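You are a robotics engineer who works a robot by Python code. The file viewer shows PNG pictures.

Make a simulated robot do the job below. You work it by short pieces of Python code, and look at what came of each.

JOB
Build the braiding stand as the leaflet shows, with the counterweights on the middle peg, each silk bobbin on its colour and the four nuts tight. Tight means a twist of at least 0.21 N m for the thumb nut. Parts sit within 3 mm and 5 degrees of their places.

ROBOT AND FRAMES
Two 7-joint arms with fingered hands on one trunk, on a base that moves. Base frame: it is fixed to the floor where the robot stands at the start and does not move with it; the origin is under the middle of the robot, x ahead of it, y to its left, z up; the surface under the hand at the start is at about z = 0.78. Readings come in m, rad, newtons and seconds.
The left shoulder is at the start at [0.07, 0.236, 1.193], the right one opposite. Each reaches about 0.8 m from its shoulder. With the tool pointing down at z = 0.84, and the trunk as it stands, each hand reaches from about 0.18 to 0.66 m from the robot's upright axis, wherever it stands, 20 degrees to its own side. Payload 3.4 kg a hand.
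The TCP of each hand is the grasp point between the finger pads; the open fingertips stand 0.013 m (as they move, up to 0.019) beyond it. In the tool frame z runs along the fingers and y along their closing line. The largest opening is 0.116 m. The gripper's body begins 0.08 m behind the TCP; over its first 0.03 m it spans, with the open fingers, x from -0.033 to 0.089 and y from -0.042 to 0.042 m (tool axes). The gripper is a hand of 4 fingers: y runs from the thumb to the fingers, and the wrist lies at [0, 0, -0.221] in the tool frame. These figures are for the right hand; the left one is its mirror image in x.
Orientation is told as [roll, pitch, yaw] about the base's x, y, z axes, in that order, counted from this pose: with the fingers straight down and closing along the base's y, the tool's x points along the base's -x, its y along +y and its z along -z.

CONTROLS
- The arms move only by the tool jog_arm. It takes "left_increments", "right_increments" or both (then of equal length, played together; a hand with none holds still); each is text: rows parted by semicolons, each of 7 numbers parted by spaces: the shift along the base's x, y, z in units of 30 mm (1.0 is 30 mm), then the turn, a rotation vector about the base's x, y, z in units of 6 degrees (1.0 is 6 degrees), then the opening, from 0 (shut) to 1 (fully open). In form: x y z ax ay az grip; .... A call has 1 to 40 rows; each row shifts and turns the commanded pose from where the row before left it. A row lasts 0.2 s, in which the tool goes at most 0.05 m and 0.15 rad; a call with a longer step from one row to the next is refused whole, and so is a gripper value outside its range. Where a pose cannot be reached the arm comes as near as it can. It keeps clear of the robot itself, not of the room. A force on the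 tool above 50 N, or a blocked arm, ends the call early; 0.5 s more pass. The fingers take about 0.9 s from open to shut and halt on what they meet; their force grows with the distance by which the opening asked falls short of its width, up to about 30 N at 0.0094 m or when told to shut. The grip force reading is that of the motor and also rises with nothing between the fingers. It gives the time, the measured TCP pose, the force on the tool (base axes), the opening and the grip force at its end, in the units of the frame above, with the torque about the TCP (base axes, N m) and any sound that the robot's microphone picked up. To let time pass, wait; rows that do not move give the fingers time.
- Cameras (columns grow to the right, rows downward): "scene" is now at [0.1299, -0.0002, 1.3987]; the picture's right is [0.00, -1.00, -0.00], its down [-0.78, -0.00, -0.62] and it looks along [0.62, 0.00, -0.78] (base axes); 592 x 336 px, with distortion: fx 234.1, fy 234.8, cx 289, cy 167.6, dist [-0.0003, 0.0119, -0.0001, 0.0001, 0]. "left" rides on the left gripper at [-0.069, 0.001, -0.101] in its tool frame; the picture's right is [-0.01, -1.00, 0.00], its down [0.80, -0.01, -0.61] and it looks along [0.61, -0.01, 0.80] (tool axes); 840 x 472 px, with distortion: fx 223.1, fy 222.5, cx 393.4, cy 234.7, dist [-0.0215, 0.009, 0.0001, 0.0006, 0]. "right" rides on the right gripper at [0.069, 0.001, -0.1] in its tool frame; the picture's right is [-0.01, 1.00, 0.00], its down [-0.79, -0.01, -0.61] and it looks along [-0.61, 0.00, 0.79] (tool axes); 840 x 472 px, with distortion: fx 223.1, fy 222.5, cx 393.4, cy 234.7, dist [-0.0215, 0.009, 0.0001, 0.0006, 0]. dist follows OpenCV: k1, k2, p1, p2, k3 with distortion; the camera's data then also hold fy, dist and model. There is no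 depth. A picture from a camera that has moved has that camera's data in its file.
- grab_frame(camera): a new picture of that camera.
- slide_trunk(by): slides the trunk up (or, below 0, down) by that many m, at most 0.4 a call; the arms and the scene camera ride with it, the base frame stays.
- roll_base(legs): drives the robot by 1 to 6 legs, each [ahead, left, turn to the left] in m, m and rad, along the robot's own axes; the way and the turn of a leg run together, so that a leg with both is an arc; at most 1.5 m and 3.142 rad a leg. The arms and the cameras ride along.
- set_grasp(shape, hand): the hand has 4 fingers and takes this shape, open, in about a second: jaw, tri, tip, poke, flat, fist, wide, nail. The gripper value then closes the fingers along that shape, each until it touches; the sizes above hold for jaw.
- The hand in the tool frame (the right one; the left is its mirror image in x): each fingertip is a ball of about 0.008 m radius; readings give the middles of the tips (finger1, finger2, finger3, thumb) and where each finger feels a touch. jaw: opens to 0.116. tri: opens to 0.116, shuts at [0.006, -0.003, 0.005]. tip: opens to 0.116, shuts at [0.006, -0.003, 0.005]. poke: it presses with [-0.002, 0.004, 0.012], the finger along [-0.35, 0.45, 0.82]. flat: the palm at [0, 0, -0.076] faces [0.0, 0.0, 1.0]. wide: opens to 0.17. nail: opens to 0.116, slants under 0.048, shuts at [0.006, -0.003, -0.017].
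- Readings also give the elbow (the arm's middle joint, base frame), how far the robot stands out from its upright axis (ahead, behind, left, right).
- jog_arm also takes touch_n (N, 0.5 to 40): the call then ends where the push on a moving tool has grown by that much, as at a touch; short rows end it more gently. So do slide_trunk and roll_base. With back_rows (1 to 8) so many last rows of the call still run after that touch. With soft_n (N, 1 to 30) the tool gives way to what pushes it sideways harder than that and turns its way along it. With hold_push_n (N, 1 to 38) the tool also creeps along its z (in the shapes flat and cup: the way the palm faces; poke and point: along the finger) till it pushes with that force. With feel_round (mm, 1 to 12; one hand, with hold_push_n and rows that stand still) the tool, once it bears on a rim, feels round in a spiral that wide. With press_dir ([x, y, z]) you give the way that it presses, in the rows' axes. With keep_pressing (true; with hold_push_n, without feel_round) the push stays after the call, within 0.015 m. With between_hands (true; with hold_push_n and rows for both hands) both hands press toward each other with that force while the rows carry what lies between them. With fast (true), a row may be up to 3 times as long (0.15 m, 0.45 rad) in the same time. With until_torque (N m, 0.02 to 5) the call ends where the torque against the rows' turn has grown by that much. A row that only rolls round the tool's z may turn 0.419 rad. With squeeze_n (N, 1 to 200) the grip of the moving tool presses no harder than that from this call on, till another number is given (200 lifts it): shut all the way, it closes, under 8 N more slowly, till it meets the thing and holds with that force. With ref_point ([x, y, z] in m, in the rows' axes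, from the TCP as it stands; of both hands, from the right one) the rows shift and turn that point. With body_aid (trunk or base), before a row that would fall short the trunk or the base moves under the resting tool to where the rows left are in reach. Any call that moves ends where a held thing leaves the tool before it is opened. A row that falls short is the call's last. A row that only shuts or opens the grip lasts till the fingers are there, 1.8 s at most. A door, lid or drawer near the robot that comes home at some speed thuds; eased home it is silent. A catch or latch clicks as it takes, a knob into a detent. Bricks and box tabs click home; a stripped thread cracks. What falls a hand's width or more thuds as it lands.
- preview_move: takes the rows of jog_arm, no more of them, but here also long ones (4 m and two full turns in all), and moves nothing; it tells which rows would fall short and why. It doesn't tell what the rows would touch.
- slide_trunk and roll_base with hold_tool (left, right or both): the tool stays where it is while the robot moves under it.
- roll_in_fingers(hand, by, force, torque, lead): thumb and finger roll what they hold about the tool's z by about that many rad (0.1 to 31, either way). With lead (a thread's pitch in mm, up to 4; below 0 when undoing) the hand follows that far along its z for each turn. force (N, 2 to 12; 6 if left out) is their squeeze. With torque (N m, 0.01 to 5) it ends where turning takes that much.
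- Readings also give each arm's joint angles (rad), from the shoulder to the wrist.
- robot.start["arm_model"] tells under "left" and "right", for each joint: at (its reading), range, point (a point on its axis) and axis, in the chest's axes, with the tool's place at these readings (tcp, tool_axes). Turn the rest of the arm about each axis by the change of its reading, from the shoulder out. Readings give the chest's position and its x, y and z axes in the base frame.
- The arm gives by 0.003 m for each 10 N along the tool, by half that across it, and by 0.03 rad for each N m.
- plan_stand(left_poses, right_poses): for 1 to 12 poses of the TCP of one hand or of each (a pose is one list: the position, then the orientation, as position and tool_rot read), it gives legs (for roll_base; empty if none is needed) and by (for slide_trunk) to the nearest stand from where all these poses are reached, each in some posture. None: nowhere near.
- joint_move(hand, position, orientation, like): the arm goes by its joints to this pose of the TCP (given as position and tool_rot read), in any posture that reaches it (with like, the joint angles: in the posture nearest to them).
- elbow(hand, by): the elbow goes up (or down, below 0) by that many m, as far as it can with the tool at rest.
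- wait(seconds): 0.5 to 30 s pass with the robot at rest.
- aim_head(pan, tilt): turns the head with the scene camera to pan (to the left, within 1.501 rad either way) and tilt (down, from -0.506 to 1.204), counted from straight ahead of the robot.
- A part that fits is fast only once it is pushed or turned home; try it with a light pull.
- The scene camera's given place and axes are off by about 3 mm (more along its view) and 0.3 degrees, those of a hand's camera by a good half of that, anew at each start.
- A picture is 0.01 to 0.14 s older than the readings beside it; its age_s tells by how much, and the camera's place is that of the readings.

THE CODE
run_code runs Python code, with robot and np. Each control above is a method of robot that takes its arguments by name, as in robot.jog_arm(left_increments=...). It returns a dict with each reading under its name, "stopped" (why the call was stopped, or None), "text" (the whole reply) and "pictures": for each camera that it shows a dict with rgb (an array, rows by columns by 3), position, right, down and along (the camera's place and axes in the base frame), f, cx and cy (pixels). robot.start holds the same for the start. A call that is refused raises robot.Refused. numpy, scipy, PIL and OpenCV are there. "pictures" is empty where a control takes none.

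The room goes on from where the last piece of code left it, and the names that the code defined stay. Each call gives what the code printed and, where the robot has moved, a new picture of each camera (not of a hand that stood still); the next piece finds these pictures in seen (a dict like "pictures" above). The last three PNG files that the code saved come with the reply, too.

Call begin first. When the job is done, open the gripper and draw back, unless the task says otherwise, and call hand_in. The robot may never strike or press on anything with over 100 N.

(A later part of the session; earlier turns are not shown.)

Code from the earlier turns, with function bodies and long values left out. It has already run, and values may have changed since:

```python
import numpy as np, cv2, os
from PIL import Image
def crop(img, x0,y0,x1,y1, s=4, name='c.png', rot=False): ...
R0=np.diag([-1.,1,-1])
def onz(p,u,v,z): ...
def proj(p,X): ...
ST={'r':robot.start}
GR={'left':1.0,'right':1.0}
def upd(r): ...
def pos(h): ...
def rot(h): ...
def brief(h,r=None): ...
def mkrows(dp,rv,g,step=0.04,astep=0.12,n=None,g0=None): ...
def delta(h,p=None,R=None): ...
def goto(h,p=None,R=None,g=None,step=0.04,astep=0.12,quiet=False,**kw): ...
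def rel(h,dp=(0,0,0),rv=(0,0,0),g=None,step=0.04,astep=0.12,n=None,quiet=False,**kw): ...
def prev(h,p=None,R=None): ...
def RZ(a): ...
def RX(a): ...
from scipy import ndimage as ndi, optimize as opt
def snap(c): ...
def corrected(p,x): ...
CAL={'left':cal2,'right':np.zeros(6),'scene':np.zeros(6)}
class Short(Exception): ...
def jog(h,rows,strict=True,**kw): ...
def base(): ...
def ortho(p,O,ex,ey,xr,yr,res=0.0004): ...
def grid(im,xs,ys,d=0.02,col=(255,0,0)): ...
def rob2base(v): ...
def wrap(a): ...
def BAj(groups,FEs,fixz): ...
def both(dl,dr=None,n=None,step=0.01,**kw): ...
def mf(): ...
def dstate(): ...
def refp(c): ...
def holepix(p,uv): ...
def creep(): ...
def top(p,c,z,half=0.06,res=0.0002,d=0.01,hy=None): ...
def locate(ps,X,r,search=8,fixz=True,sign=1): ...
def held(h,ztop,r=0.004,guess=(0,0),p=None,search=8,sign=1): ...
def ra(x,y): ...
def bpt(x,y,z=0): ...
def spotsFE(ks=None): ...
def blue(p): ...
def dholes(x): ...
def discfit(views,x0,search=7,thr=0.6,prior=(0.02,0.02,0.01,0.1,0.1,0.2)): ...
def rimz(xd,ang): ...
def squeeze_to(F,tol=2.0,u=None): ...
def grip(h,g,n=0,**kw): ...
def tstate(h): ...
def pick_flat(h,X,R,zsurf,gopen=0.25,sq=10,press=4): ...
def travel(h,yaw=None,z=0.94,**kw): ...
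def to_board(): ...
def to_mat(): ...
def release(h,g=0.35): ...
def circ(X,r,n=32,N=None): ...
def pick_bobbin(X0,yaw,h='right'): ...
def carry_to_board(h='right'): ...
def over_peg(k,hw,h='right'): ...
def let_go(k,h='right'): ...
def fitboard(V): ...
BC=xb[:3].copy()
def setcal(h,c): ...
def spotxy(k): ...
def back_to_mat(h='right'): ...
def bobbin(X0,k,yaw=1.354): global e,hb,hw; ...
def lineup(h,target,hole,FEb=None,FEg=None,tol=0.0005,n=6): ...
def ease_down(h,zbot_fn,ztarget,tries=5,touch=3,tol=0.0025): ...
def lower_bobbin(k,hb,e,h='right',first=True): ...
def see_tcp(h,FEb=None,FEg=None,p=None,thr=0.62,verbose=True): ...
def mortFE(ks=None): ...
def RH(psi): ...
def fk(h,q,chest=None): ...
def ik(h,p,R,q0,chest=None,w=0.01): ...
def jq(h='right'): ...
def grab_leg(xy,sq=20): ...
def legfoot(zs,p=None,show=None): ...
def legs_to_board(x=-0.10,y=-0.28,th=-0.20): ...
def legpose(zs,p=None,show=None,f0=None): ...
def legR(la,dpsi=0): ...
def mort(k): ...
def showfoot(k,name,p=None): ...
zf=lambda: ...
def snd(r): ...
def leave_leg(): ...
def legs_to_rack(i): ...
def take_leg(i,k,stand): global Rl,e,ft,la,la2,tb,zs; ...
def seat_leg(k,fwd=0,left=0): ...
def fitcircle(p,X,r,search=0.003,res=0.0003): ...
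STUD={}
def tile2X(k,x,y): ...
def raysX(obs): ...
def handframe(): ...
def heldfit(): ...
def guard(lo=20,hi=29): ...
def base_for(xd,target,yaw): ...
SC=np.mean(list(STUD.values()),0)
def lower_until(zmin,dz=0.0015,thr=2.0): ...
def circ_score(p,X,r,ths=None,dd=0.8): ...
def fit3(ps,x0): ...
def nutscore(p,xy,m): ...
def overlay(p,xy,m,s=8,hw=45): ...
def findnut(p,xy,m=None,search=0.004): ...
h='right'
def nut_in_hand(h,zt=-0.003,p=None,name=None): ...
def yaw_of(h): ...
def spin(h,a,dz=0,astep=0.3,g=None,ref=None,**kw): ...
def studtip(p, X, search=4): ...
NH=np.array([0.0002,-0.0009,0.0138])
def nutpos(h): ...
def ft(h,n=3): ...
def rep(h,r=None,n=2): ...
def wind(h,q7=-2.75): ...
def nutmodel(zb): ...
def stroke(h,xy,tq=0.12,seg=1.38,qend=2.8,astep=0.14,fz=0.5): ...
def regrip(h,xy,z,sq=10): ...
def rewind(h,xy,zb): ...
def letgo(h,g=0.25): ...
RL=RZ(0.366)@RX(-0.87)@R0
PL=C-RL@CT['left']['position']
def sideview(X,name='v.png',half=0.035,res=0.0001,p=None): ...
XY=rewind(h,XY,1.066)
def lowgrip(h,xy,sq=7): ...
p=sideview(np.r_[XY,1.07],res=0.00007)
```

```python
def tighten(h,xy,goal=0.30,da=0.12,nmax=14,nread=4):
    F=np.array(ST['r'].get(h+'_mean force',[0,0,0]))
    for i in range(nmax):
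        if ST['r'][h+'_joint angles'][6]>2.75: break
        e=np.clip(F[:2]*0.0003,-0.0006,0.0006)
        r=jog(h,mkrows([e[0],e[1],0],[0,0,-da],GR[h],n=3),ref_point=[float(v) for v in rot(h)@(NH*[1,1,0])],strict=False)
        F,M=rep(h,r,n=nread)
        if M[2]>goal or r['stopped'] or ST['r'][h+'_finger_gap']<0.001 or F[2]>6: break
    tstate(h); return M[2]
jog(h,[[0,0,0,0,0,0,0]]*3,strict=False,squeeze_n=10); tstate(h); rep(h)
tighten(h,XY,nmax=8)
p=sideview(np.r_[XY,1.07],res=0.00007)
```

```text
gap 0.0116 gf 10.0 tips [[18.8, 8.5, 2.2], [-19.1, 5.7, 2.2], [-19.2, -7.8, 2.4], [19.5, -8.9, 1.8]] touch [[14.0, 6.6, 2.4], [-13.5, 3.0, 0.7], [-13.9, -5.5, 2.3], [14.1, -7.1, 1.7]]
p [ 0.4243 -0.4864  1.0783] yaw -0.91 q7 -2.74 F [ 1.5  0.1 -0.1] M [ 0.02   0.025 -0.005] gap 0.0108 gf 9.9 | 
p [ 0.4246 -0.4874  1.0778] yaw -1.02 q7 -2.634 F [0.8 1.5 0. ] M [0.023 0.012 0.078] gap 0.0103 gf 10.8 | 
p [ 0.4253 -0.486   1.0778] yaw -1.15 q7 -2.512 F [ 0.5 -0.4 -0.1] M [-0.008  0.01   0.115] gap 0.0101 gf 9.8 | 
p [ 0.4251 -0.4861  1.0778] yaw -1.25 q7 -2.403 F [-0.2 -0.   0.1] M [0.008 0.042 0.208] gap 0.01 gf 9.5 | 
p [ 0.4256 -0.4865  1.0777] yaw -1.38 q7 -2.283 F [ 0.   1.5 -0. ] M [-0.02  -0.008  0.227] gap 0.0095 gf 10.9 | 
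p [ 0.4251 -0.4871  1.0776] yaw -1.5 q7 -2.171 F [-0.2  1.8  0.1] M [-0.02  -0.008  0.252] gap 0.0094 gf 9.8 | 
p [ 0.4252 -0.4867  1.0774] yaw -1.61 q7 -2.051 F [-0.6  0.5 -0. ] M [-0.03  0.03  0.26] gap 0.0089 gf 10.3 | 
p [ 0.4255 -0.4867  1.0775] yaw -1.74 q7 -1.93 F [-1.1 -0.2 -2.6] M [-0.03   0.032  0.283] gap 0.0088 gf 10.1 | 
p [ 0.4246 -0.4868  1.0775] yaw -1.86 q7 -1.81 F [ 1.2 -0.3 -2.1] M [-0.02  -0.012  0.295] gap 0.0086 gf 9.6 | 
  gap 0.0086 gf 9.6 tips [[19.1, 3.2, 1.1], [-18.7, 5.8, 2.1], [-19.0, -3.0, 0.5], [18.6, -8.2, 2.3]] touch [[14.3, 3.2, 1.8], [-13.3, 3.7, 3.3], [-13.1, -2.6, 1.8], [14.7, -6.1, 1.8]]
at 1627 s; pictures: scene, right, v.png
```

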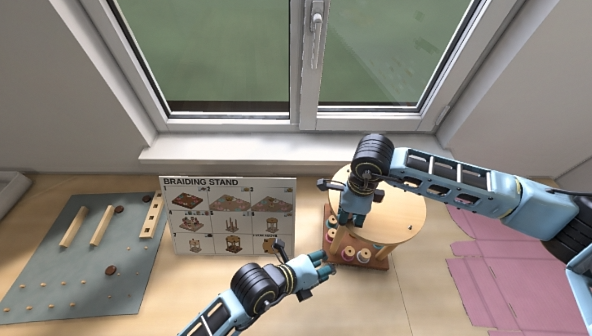

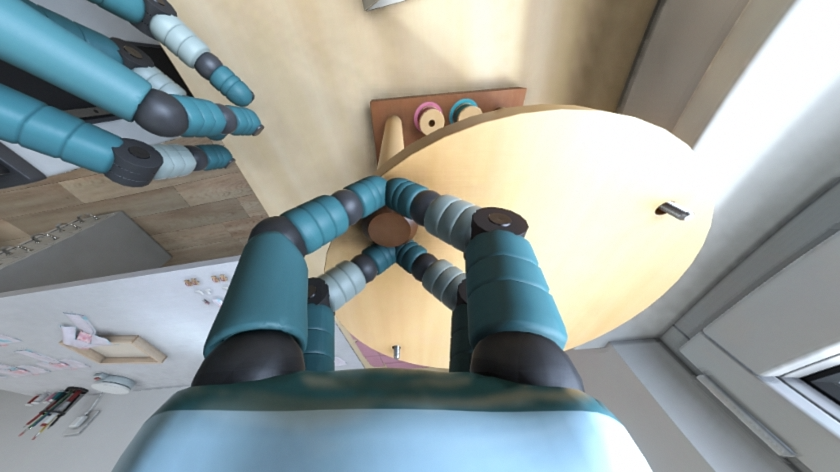

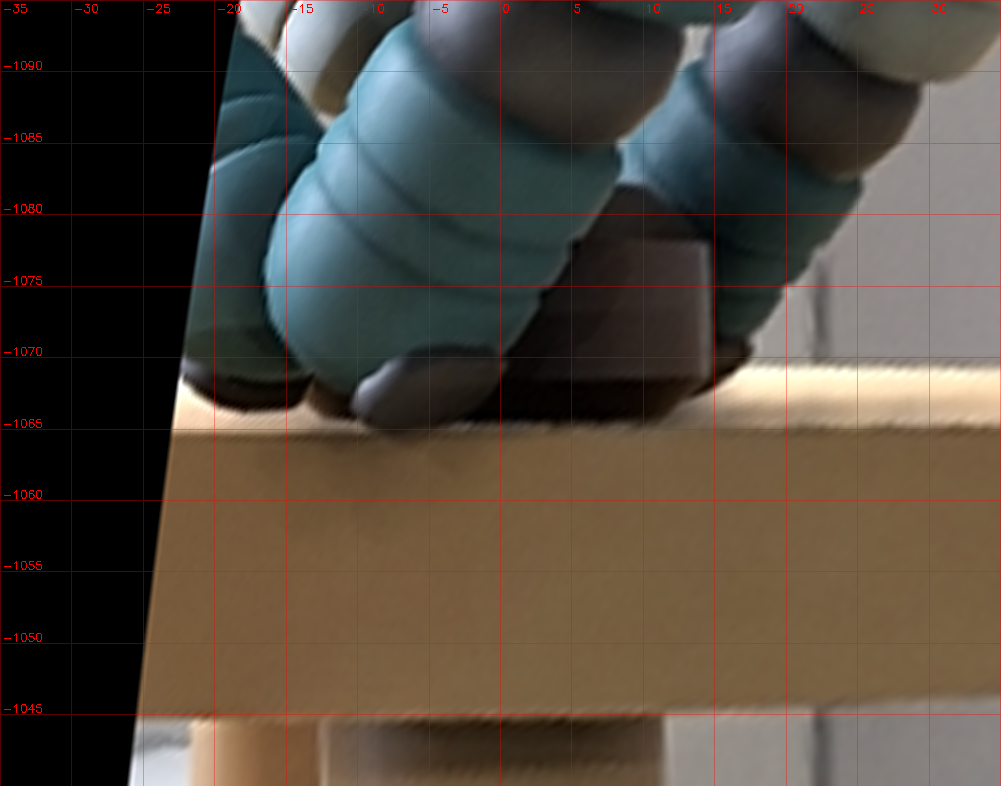

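```python
rel(h,[0,0,-0.0003],quiet=True) if False else None
tighten(h,XY,goal=0.325,nmax=4,nread=5)
letgo(h); rel(h,[0,0,0.03],step=0.006); print(ft(h,6))
p=sideview(np.r_[XY,1.07],res=0.00007)
```

```text
p [ 0.4248 -0.4868  1.0774] yaw -1.97 q7 -1.7 F [ 0.3 -0.4 -2.1] M [-0.02   0.008  0.334] gap 0.0086 gf 9.6 | 
  gap 0.0086 gf 9.6 tips [[19.1, 3.2, 1.1], [-18.7, 5.8, 2.1], [-19.1, -2.0, 1.1], [18.6, -8.2, 2.3]] touch [[13.7, 2.6, 1.9], [-13.7, 4.5, 1.5], [-13.4, -2.0, 3.0], [13.7, -6.4, 2.5]]
t=1634.5 right p=[ 0.4254 -0.4869  1.1105] rpy=[-0.007  0.005 -1.985] F=[-1.6, -0.8, 0.2] M=[0.0, 0.0, 0.0] gap=0.0293 gf=0.1 stop=None
(array([ 0.03  ,  0.05  , -0.0133]), array([0.    , 0.0017, 0.0017]))
at 1638 s; pictures: scene, right, v.png
```

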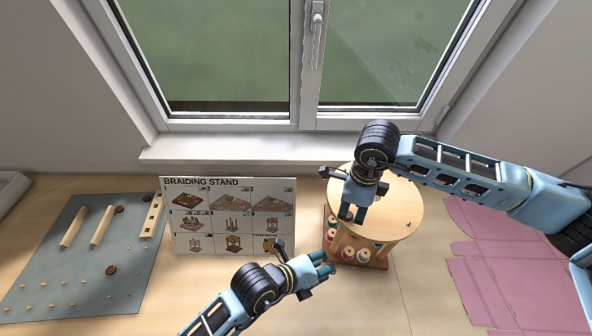

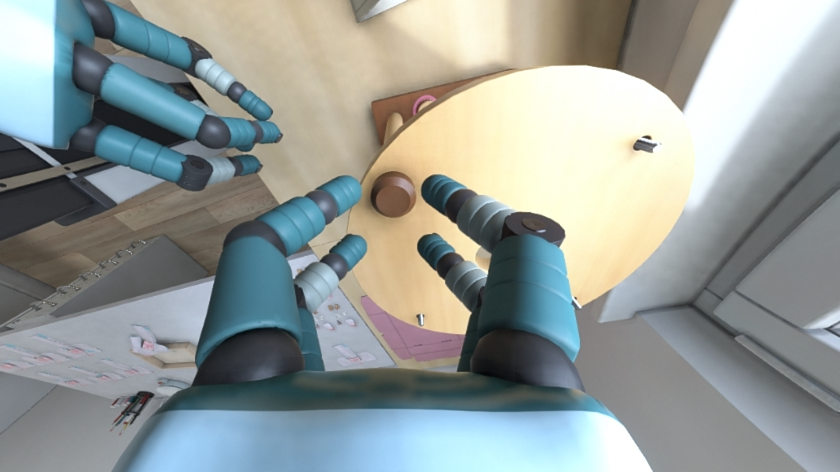

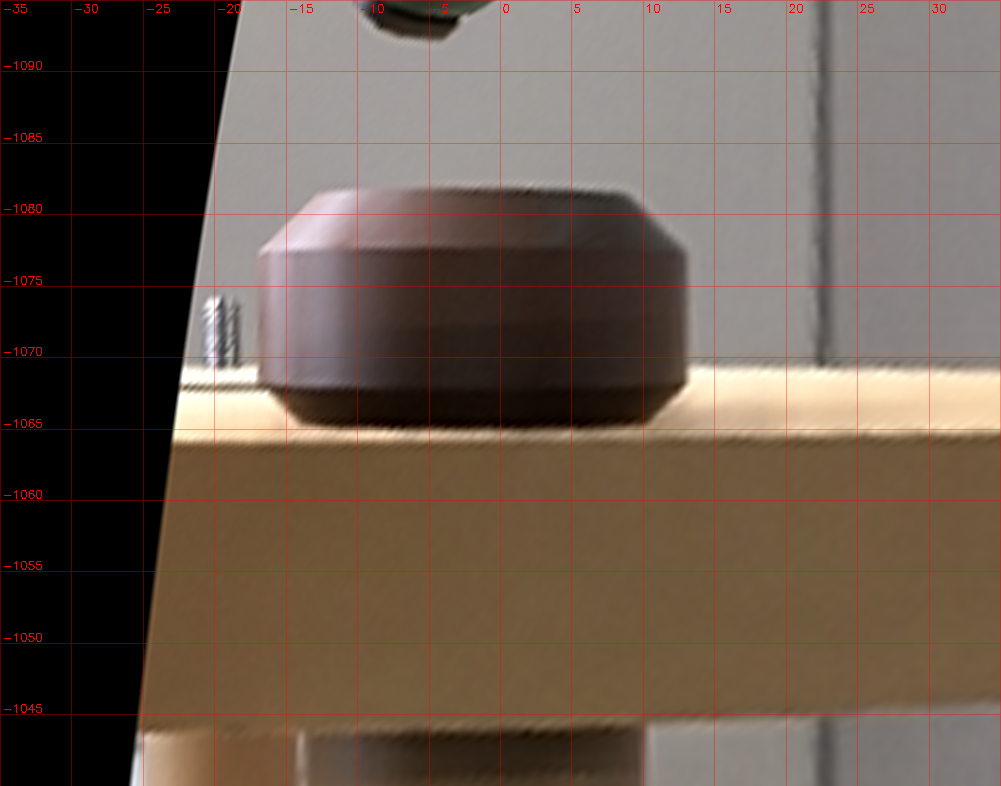

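```python
def left_away():
    goto('left',PL+[0,0.06,0.03],step=0.015,quiet=True); goto('left',[0.37,-0.18,1.06],RZ(0.088)@RX(-0.3)@R0,step=0.02,quiet=True)
    goto('left',rob2base([0.34,0.27,1.08]),RZ(base()[2])@R0,step=0.025,quiet=True); travel('left',0.0,z=1.165); brief('left'); jq('left')
left_away()
rel(h,[0,0,0.05],step=0.015,quiet=True)
spin(h,-(wrap(yaw_of(h)-np.pi)%(2*np.pi)),astep=0.4); print(yaw_of(h)); jq(h)
def survey():
    ps_=[]
    for P_ in ([0.44,-0.58,1.15],[0.47,-0.54,1.15],[0.47,-0.62,1.15],[0.50,-0.58,1.15]):
        goto(h,P_,RZ(np.pi)@R0,g=1.0,step=0.02,quiet=True); ps_.append(snap(h))
    return ps_
ps_=survey()
Image.fromarray(np.vstack([np.hstack([ps_[0]['rgb'],ps_[1]['rgb']]),np.hstack([ps_[2]['rgb'],ps_[3]['rgb']])])).save('n.png')
```

```text
t=1644.7 left p=[ 0.3751 -0.0513  1.162 ] rpy=[ 0.006  0.003 -0.084] F=[-0.5, 0.9, 0.7] M=[-0.04, -0.02, -0.01] gap=0.0113 gf=0.0 stop=None
  q [0.19, 1.274, -0.26, 2.44, -1.812, 1.756, -0.653] elbow [0.1888, 0.1836, 1.3353]
3.138
  q [1.117, 0.82, -1.189, 2.059, -1.827, 1.74, -0.497] elbow [0.2538, -0.7381, 1.338]
at 1653 s; pictures: scene, right, left, n.png
```

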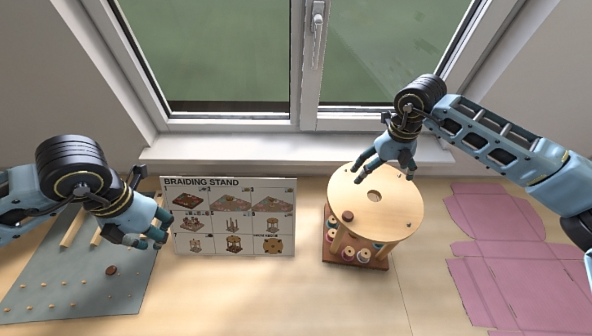

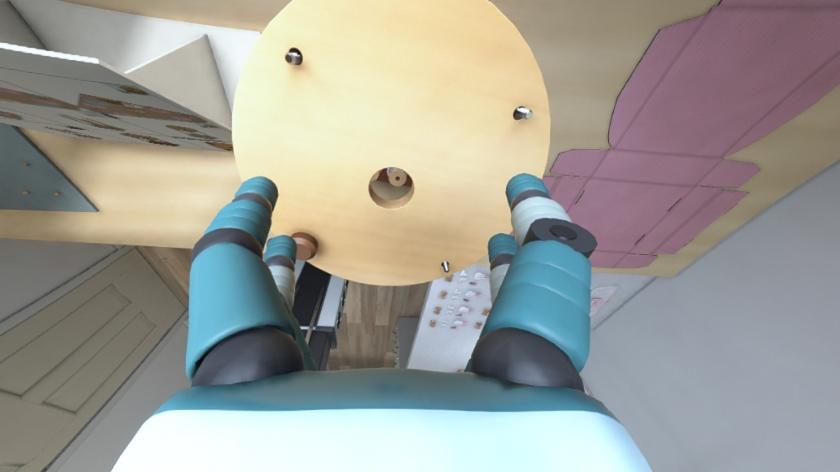

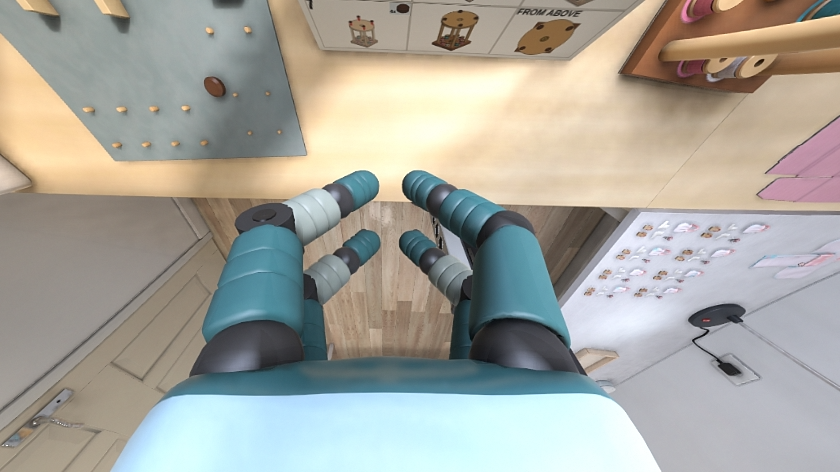

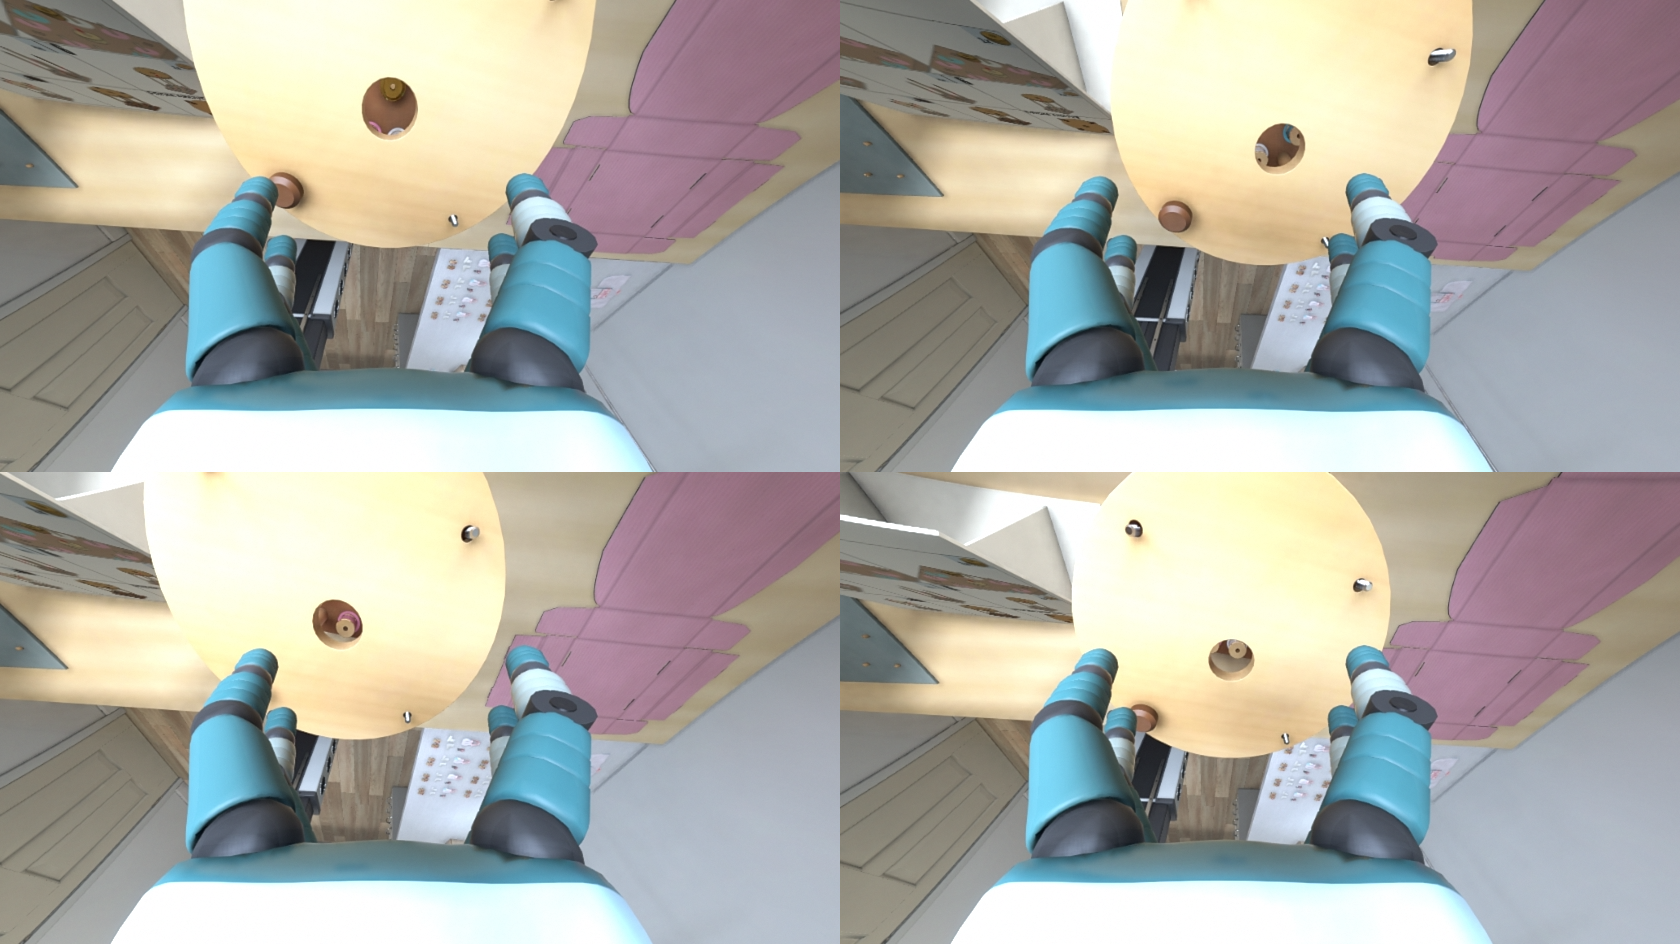

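```python
def disc_centre(ps_):
    out=[]
    for p in ps_:
        f=lambda v:-circ_score(p,[v[0],v[1],1.066],0.02).mean()
        g=np.arange(-0.005,0.0051,0.001); s,a,b=min((f(SC[:2]+[a,b]),a,b) for a in g for b in g); x0=np.r_[SC[:2]+[a,b],0.02]
        o=opt.minimize(lambda v:-circ_score(p,[v[0],v[1],1.066],v[2]).mean(),x0,method='Nelder-Mead',options=dict(initial_simplex=x0+np.vstack([np.zeros(3),np.eye(3)*4e-4]),xatol=1e-5))
        out.append(o.x); print('  hole',o.x,round(-o.fun,2))
    m=np.mean(out,0); print('disc centre',m,'minus board mm',np.round((m[:2]-BC[:2])*1000,1)); return m
dc=disc_centre(ps_)
for k in('mFL','mFR','mNR'):
    for p in ps_:
        X=np.r_[STUD[k][:2],1.077]; u,v=proj(corrected(p,CAL[h]),X)[0]
        if 12<v<460:
            q,uv,s=studtip(p,X,search=5); print(k,onz(q,*uv,1.077),round(s,2))
crop(ps_[0]['rgb'],350,65,430,145,10,'c.png')
```

```text
hole [ 0.4828 -0.5795  0.02  ] 10.81
  hole [ 0.4825 -0.5795  0.0199] 10.34
  hole [ 0.4833 -0.5786  0.0199] 11.13
  hole [ 0.4842 -0.5784  0.0199] 10.1
disc centre [ 0.4832 -0.579   0.0199] minus board mm [0.5 1.4]
mFL [ 0.5756 -0.5189  1.077 ] 7.55
mFR [ 0.5411 -0.6739  1.077 ] 2.96
mFR [ 0.5429 -0.6743  1.077 ] 2.17
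mFR [ 0.5431 -0.6732  1.077 ] 2.04
mNR [ 0.393  -0.6374  1.077 ] 1.55
mNR [ 0.3946 -0.6385  1.077 ] -0.58
mNR [ 0.3937 -0.6375  1.077 ] 1.38
mNR [ 0.3947 -0.6365  1.077 ] -0.42
at 1653 s; pictures: c.png
```

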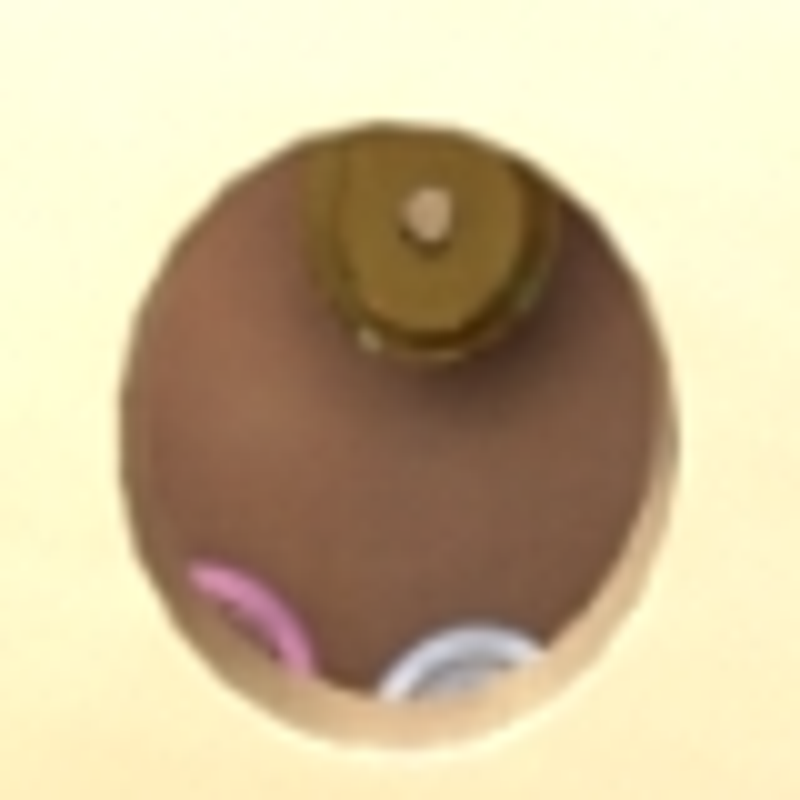

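```python
def pick_nut(h,X,yaw,sq=10,g=0.25):
    R=RZ(yaw)@R0; X=np.array(X[:2],float); p_=np.r_[X,0.788+0.0135]; m=nutmodel(0.7888)
    goto(h,p_+[0,0,0.06],R,g=g,step=0.025,quiet=True); a,s=findnut(snap(h),X,m,search=0.006); print(a,s)
    goto(h,np.r_[a,p_[2]+0.03],R,step=0.01,quiet=True); b,s=findnut(snap(h),a,m); print(b,s)
    p_[:2]=(a+b)/2
    goto(h,p_+[0,0,0.003],R,step=0.003,touch_n=4,quiet=True); 
    if pos(h)[2]>p_[2]+0.006: brief(h); tstate(h); raise Short('touched early')
    c,s=findnut(snap(h),p_,m); e=c-pos(h)[:2]; print('offset mm',np.round(e*1000,1))
    if np.linalg.norm(e)>0.0008: rel(h,[0.7*e[0],0.7*e[1],0],quiet=True)
    rel(h,[0,0,-0.008],step=0.001,touch_n=2.5,quiet=True)
    for i in range(4):
        F,_=ft(h,1); print('open at',pos(h),'F',F,'touch',ST['r'].get(h+'_touch'))
        if F[2]>1.0: break
        rel(h,[0,0,-0.0007],quiet=True)
    if pos(h)[2]>p_[2]+0.002: raise Short('too high')
    grip(h,0.0,n=6,squeeze_n=sq,strict=False); jog(h,[[0,0,0,0,0,0,0]]*3,strict=False); brief(h); tstate(h)
    rel(h,[0,0,0.025],step=0.004,strict=False); tstate(h)
    return nut_in_hand(h,-0.0025,name='n.png')
travel('right',np.pi,z=1.165,g=0.3); to_mat(); upd(robot.slide_trunk(by=-0.21))
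pick_nut('right',[0.4343,0.2572],2.78)
```

```text
base [ 0.0594  0.5    -0.097 ] stop None t 1660.0
[0.4347 0.2582] 690.0946956686481
[0.4352 0.2569] 631.8657730553073
offset mm [-1.4 -0.6]
open at [0.4345 0.2575 0.8025] F [ 0.55 -0.33  1.06] touch [None, None, None, [0.0185, -0.0252, 0.0139]]
t=1674.2 right p=[0.4344 0.2574 0.802 ] rpy=[0.007 0.002 2.779] F=[-0.1, -0.2, 1.0] M=[-0.01, 0.0, 0.0] gap=0.005 gf=10.2 stop=None
  gap 0.005 gf 10.2 tips [[19.2, 1.3, 0.5], [-19.1, 4.3, 2.2], [-19.0, -7.8, 2.9], [20.2, -5.2, 2.3]] touch [[14.7, 1.0, 4.6], None, [-17.0, -4.1, 1.9], [14.6, -4.1, 1.8]]
t=1676.1 right p=[0.434  0.2577 0.8272] rpy=[0.007 0.002 2.777] F=[-0.4, -0.5, -0.5] M=[0.0, 0.01, 0.01] gap=0.0049 gf=9.6 stop=None
  gap 0.0049 gf 9.6 tips [[19.2, 1.3, 0.5], [-19.1, 4.3, 2.2], [-19.0, -7.8, 2.9], [20.2, -5.2, 2.3]] touch [[13.7, 0.6, 5.9], None, [-16.0, -4.3, 2.3], [14.9, -4.0, 1.1]]
nut in hand mm [-0.21 -2.92] 389
at 1676 s; pictures: scene, right, left, n.png
```

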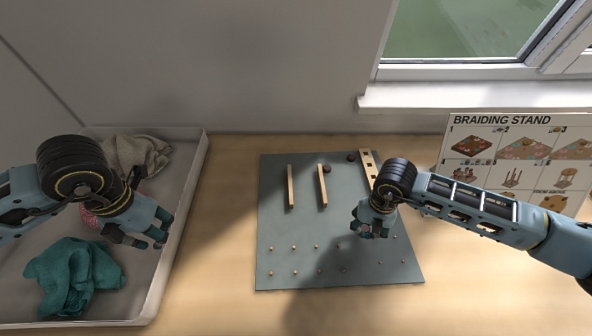

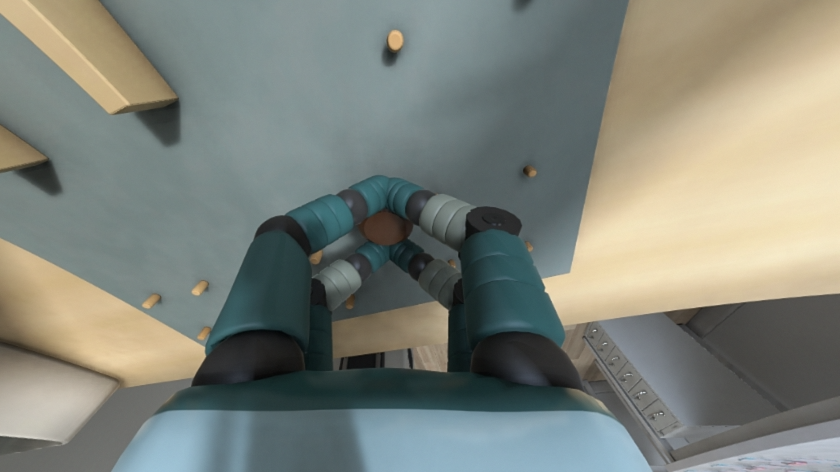

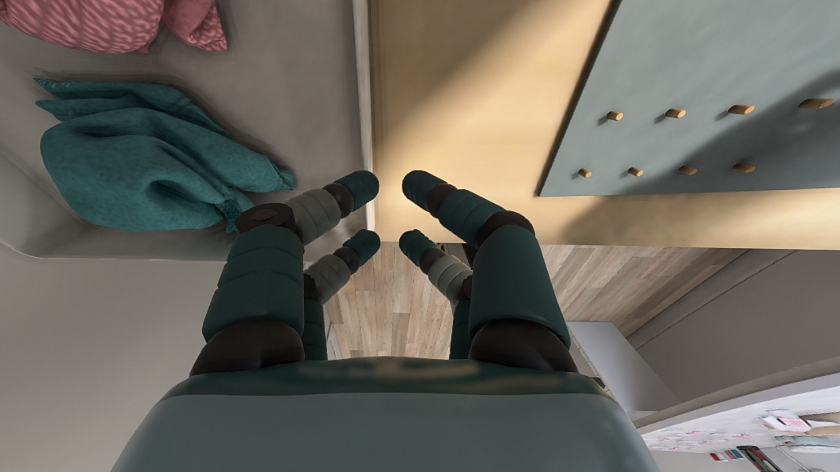

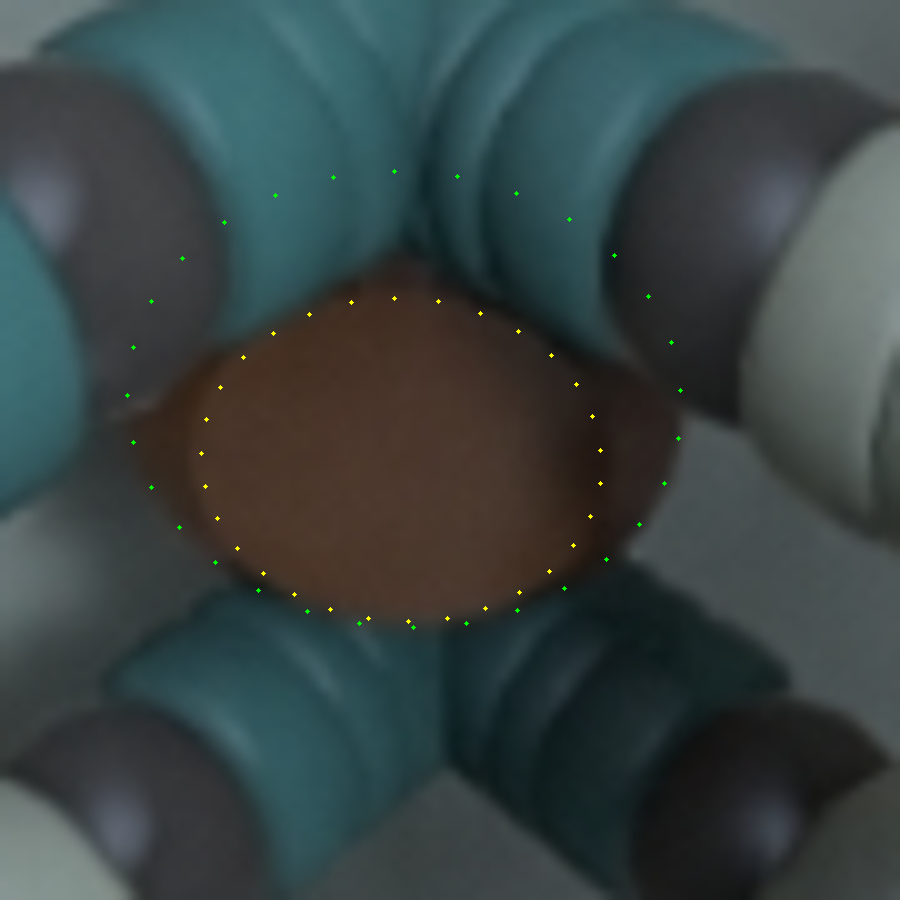

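```python
rel(h,[0,0,-0.020],step=0.004,quiet=True); rel(h,[0,0,-0.008],step=0.001,touch_n=2); letgo(h); rel(h,[0,0,0.03],step=0.006,quiet=True)
def pick_nut(h,X,yaw,sq=7,g=0.25,first=True,press=3.5):
    R=RZ(yaw)@R0; X=np.array(X[:2],float); p_=np.r_[X,0.788+0.0135]; m=nutmodel(0.7888)
    if first: goto(h,p_+[0,0,0.06],R,g=g,step=0.025,quiet=True)
    a,s=findnut(snap(h),X,m,search=0.006); print(a,s)
    goto(h,np.r_[a,p_[2]+0.025],R,step=0.01,quiet=True); b,s=findnut(snap(h),a,m); print(b,s)
    p_[:2]=(a+b)/2
    goto(h,p_+[0,0,0.003],R,step=0.003,touch_n=4,quiet=True); 
    if pos(h)[2]>p_[2]+0.006: brief(h); tstate(h); raise Short('touched early')
    for i in range(3):
        c,s=findnut(snap(h),p_,m); e=c-pos(h)[:2]; print('offset mm',np.round(e*1000,1))
        if np.linalg.norm(e)<0.0009: break
        rel(h,[0.6*e[0],0.6*e[1],0],quiet=True)
    rel(h,[0,0,-0.008],step=0.001,touch_n=2.5,quiet=True)
    for i in range(6):
        F,_=ft(h,1); print('open at',pos(h),'F',F,'touch',ST['r'].get(h+'_touch'))
        if F[2]>press: break
        rel(h,[0,0,-0.0007],quiet=True)
    if pos(h)[2]>p_[2]+0.002: raise Short('too high')
    grip(h,0.0,n=6,squeeze_n=sq,strict=False); jog(h,[[0,0,0,0,0,0,0]]*3,strict=False); brief(h); tstate(h)
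    rel(h,[0,0,0.025],step=0.004,strict=False); tstate(h)
    return nut_in_hand(h,-0.0032,name='n.png')
pick_nut('right',[0.4343,0.2572],2.78,first=False)
```

```text
t=1680.0 right p=[0.4331 0.2576 0.801 ] rpy=[0.007 0.002 2.779] F=[1.0, -0.2, 0.9] M=[0.0, 0.0, -0.02] gap=0.0049 gf=10.0 stop=stopped in row 8 (right hand): the force on the tool changed by as much as was asked; the commanded pose now lies on the row's line, as far along as the tool got
[0.437  0.2609] 626.8849301421488
[0.4365 0.26  ] 626.9028984387141
offset mm [-2.5  1.1]
offset mm [0.7 1.5]
offset mm [ 2.2 -0.4]
open at [0.4368 0.2607 0.8021] F [ 0.76 -0.59  1.55] touch [[0.0171, 0.024, 0.0133], [-0.0202, 0.0237, 0.0133], None, None]
open at [0.4368 0.2608 0.8021] F [ 0.5  -0.66  1.28] touch [[0.0168, 0.0236, 0.0138], [-0.021, 0.0244, 0.0139], None, [0.0208, -0.0243, 0.014]]
open at [0.4369 0.2609 0.802 ] F [ 0.42 -0.3   3.7 ] touch [[0.0158, 0.0248, 0.0138], [-0.0216, 0.0246, 0.0141], None, [0.0178, -0.0233, 0.0137]]
t=1694.7 right p=[0.4373 0.2616 0.8018] rpy=[-0.003  0.004  2.779] F=[0.8, -0.2, -0.4] M=[0.0, -0.01, 0.01] gap=0.0129 gf=6.8 stop=None
  gap 0.0129 gf 6.8 tips [[18.7, 9.0, 2.1], [-19.0, 7.3, 2.0], [-18.4, -9.0, 2.4], [19.3, -8.8, 1.7]] touch [[13.9, 6.2, 1.7], [-12.8, 4.7, 2.1], [-13.7, -6.0, 2.3], [13.4, -7.2, 2.3]]
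t=1696.8 right p=[0.4376 0.2608 0.827 ] rpy=[-0.003  0.004  2.779] F=[0.2, -0.3, -0.1] M=[0.05, -0.03, -0.02] gap=0.0129 gf=7.1 stop=None
  gap 0.0129 gf 7.1 tips [[18.7, 9.0, 2.1], [-19.0, 7.3, 2.0], [-18.4, -9.0, 2.4], [19.3, -8.8, 1.7]] touch [[13.9, 5.8, 1.9], [-12.7, 5.2, 1.6], [-15.3, -6.0, 1.8], [13.5, -6.5, 1.4]]
nut in hand mm [0.04 0.02] 466
at 1697 s; pictures: scene, right, n.png
```

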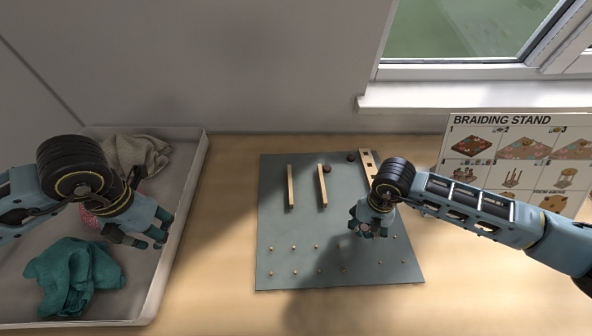

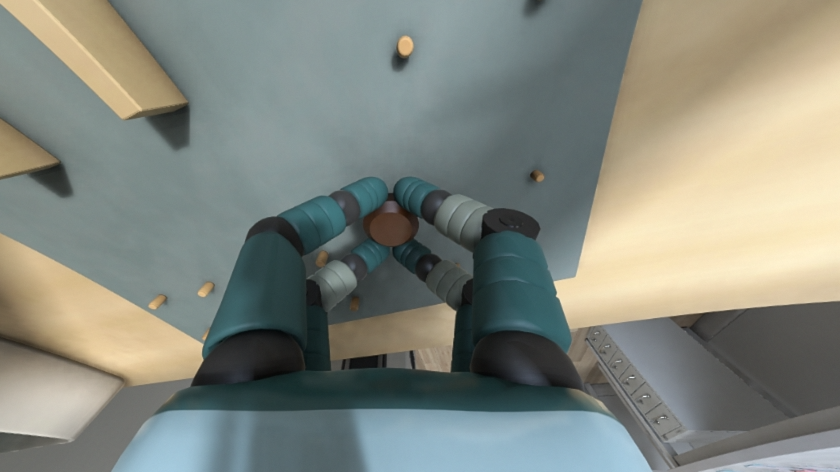

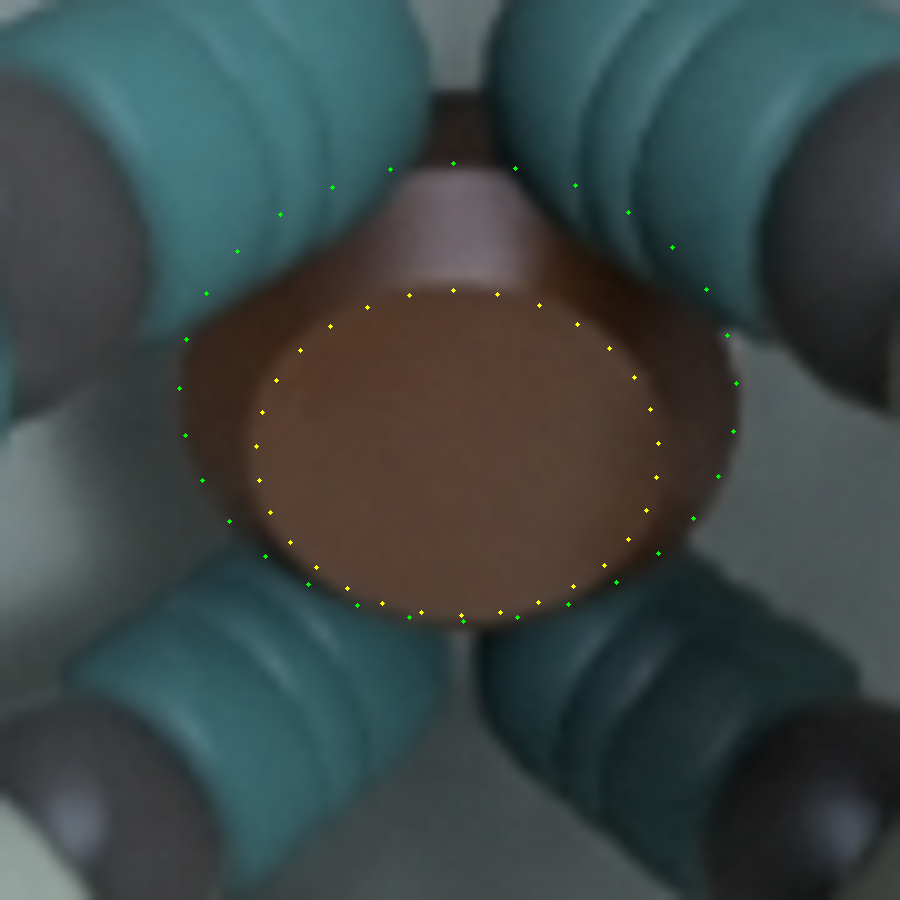

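```python
def carry():
    rel(h,[0,0,0.06],step=0.015,quiet=True); travel('right',np.pi,z=0.955)
    upd(robot.slide_trunk(by=1.4157-ST['r']['chest position'][2])); assert pos('right')[2]>1.15 and pos('left')[2]>1.15
    to_board(); tstate(h); return nut_in_hand(h,-0.0032)
def find_stud(S):
    S=np.array(S,float); VS=[]; 
    goto(h,[S[0]-0.04,S[1],1.165],RZ(np.pi)@R0,step=0.025,quiet=True)
    goto(h,[S[0]-0.04,S[1],1.12],RZ(np.pi)@R0,step=0.02,quiet=True); VS.append(snap(h))
    tot=(ST['r'][h+'_joint angles'][6]+2.7)
    for i in range(2):
        spin(h,tot/2); a=yaw_of(h); goto(h,np.r_[S[:2]-0.04*(rot(h)[:2,0]),1.12],RZ(a)@R0,step=0.02,quiet=True); VS.append(snap(h))
    goto(h,np.r_[S[:2]-0.03*(rot(h)[:2,0]),1.102],RZ(a)@R0,step=0.01,quiet=True); VS.append(snap(h)); jq(h)
    ims=[];pts=[]
    for p in VS:
        q,uv,s=studtip(p,S,search=5); X=onz(q,*uv,S[2]); print(X,round(s,2)); pts.append(X)
        u,v=uv.astype(int); im=np.array(Image.fromarray(p['rgb']).crop((u-16,v-20,u+16,v+12)).resize((448,448),Image.BICUBIC))
        cv2.circle(im,tuple(np.round((uv-[u-16,v-20]+0.5)*14).astype(int).tolist()),3,(255,0,0),-1); ims.append(im)
    Image.fromarray(np.hstack(ims)).save('n.png'); return np.array(pts)
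nh=carry(); pts=find_stud([0.5425,-0.674,1.0765])
```

```text
base [ 0.0351 -0.2934 -0.098 ] stop None t 1707.9
  gap 0.013 gf 6.9 tips [[18.7, 9.0, 2.1], [-19.0, 7.3, 2.0], [-18.4, -9.0, 2.4], [19.3, -8.8, 1.7]] touch [[14.8, 5.9, 1.7], [-12.8, 4.6, 2.1], [-14.3, -5.5, 2.7], [12.9, -6.6, 1.9]]
nut in hand mm [-0.19  0.25] 514
  q [1.112, 0.913, -1.154, 1.3, -1.845, 1.534, -2.866] elbow [0.2391, -0.7483, 1.3419]
[ 0.5412 -0.675   1.0765] 3.52
[ 0.5419 -0.6736  1.0765] 4.26
[ 0.5423 -0.6739  1.0765] 4.2
[ 0.5413 -0.6748  1.0765] 6.15
at 1717 s; pictures: scene, right, left, n.png
```

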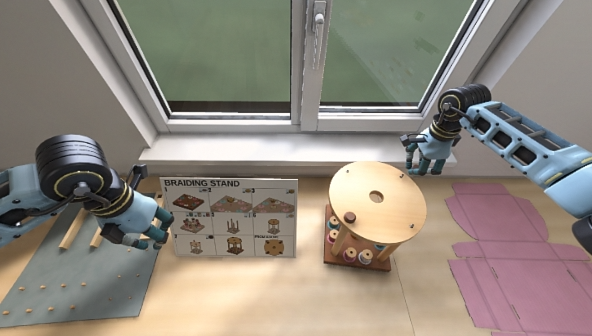

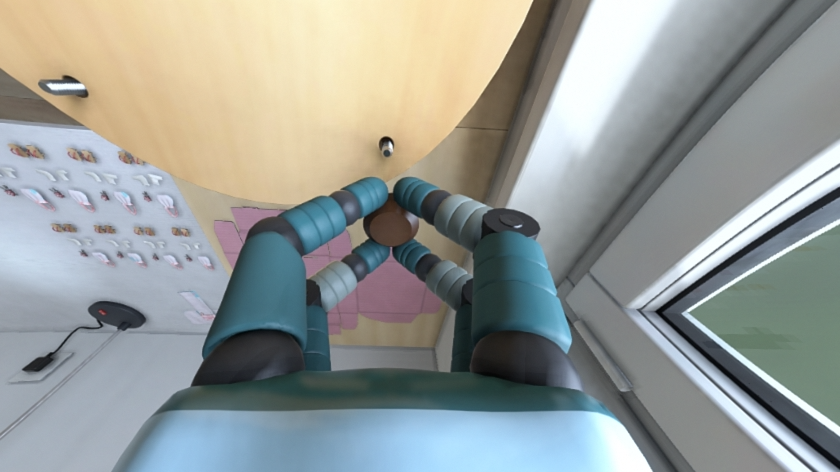

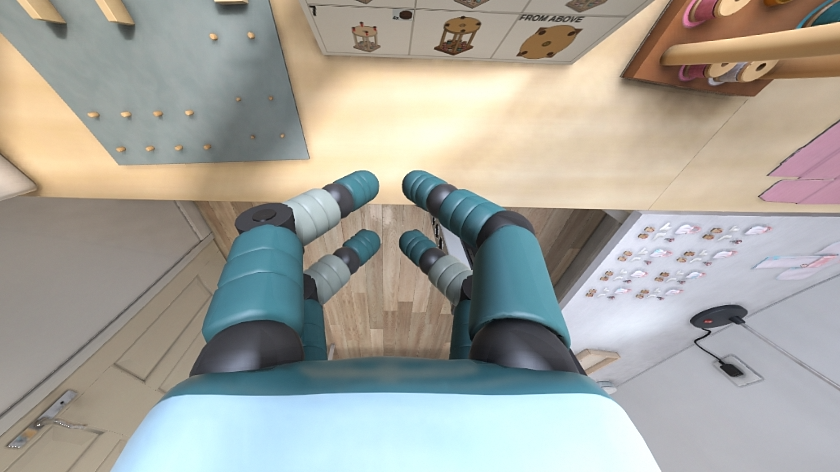

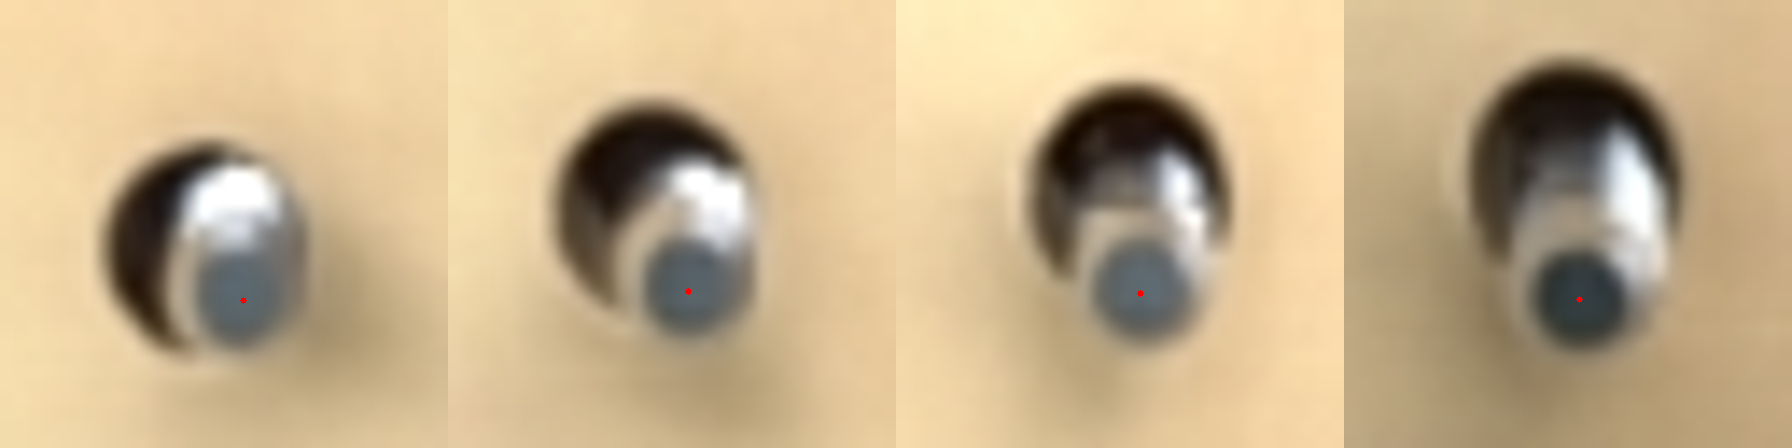

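```python
def put_on(S):
    R=RZ(yaw_of(h))@R0; tgt=np.r_[S[:2],1.078]-R@NH
    goto(h,tgt+[0,0,0.006],R,step=0.008,quiet=True); print(nutpos(h)-S)
    dp,rv=delta(h,tgt+[0,0,0.003],R); rel(h,dp*[0.6,0.6,1],rv,quiet=True); print(nutpos(h)-S)
    r=rel(h,[0,0,-0.014],step=0.001,touch_n=2.5,quiet=True); print('nut bottom',nutpos(h)); tstate(h); rep(h,r); nut_in_hand(h,-0.0032)
    return nutpos(h)[2]<1.073
S=pts.mean(0); NH=np.array([0.0,0.0,0.0132])
ok=put_on(S)
if ok:
    XY=S[:2]; rel(h,[0,0,-0.0007],quiet=True); rep(h); stroke(h,XY,fz=1.0); tstate(h)
```

```text
[0.0011 0.     0.008 ]
[0.0016 0.0003 0.0034]
nut bottom [ 0.5438 -0.6735  1.0684]
  gap 0.013 gf 6.6 tips [[18.7, 9.0, 2.1], [-18.6, 8.6, 1.2], [-18.4, -9.0, 2.4], [19.3, -8.8, 1.7]] touch [[13.7, 6.1, 1.6], [-13.1, 4.5, 2.0], [-14.0, -6.8, 1.9], [12.9, -5.8, 1.5]]
p [ 0.5438 -0.6736  1.0817] yaw -1.61 q7 -2.787 F [-0.2  0.2  0.2] M [ 0.02  -0.02   0.005] gap 0.0129 gf 6.7 | stopped in row 14 (right hand): the force on the tool changed by as mu
nut in hand mm [-0.26  0.07] 491
p [ 0.5424 -0.6741  1.0819] yaw -1.61 q7 -2.786 F [0.2 0.1 1.1] M [ 0.04   0.035 -0.01 ] gap 0.013 gf 7.6 | 
p [ 0.5413 -0.6748  1.0816] yaw -2.98 q7 -1.421 F [-0.4  0.1 -0.5] M [0.02 0.   0.02] gap 0.0076 gf 7.2 | 
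p [ 0.5423 -0.6739  1.0814] yaw 1.91 q7 -0.051 F [0.3 0.2 3.9] M [0.035 0.02  0.05 ] gap 0.0073 gf 7.1 | 
p [ 0.5423 -0.6744  1.0813] yaw 0.54 q7 1.295 F [-0.1  0.2  1.6] M [-0.005 -0.055  0.025] gap 0.0078 gf 7.1 | 
p [ 0.5419 -0.675   1.0811] yaw -0.85 q7 2.639 F [-0.3  0.3 -0.6] M [-0.025  0.01   0.015] gap 0.0085 gf 7.4 | 
  gap 0.0085 gf 7.4 tips [[19.1, 7.9, 3.0], [-19.3, 7.4, 1.5], [-19.5, -6.1, 3.5], [19.4, -9.0, 3.3]] touch [[13.9, 6.1, 2.3], [-13.2, 4.1, 1.6], [-14.2, -4.3, 2.6], [14.0, -5.3, 3.4]]
at 1740 s; pictures: scene, right
```

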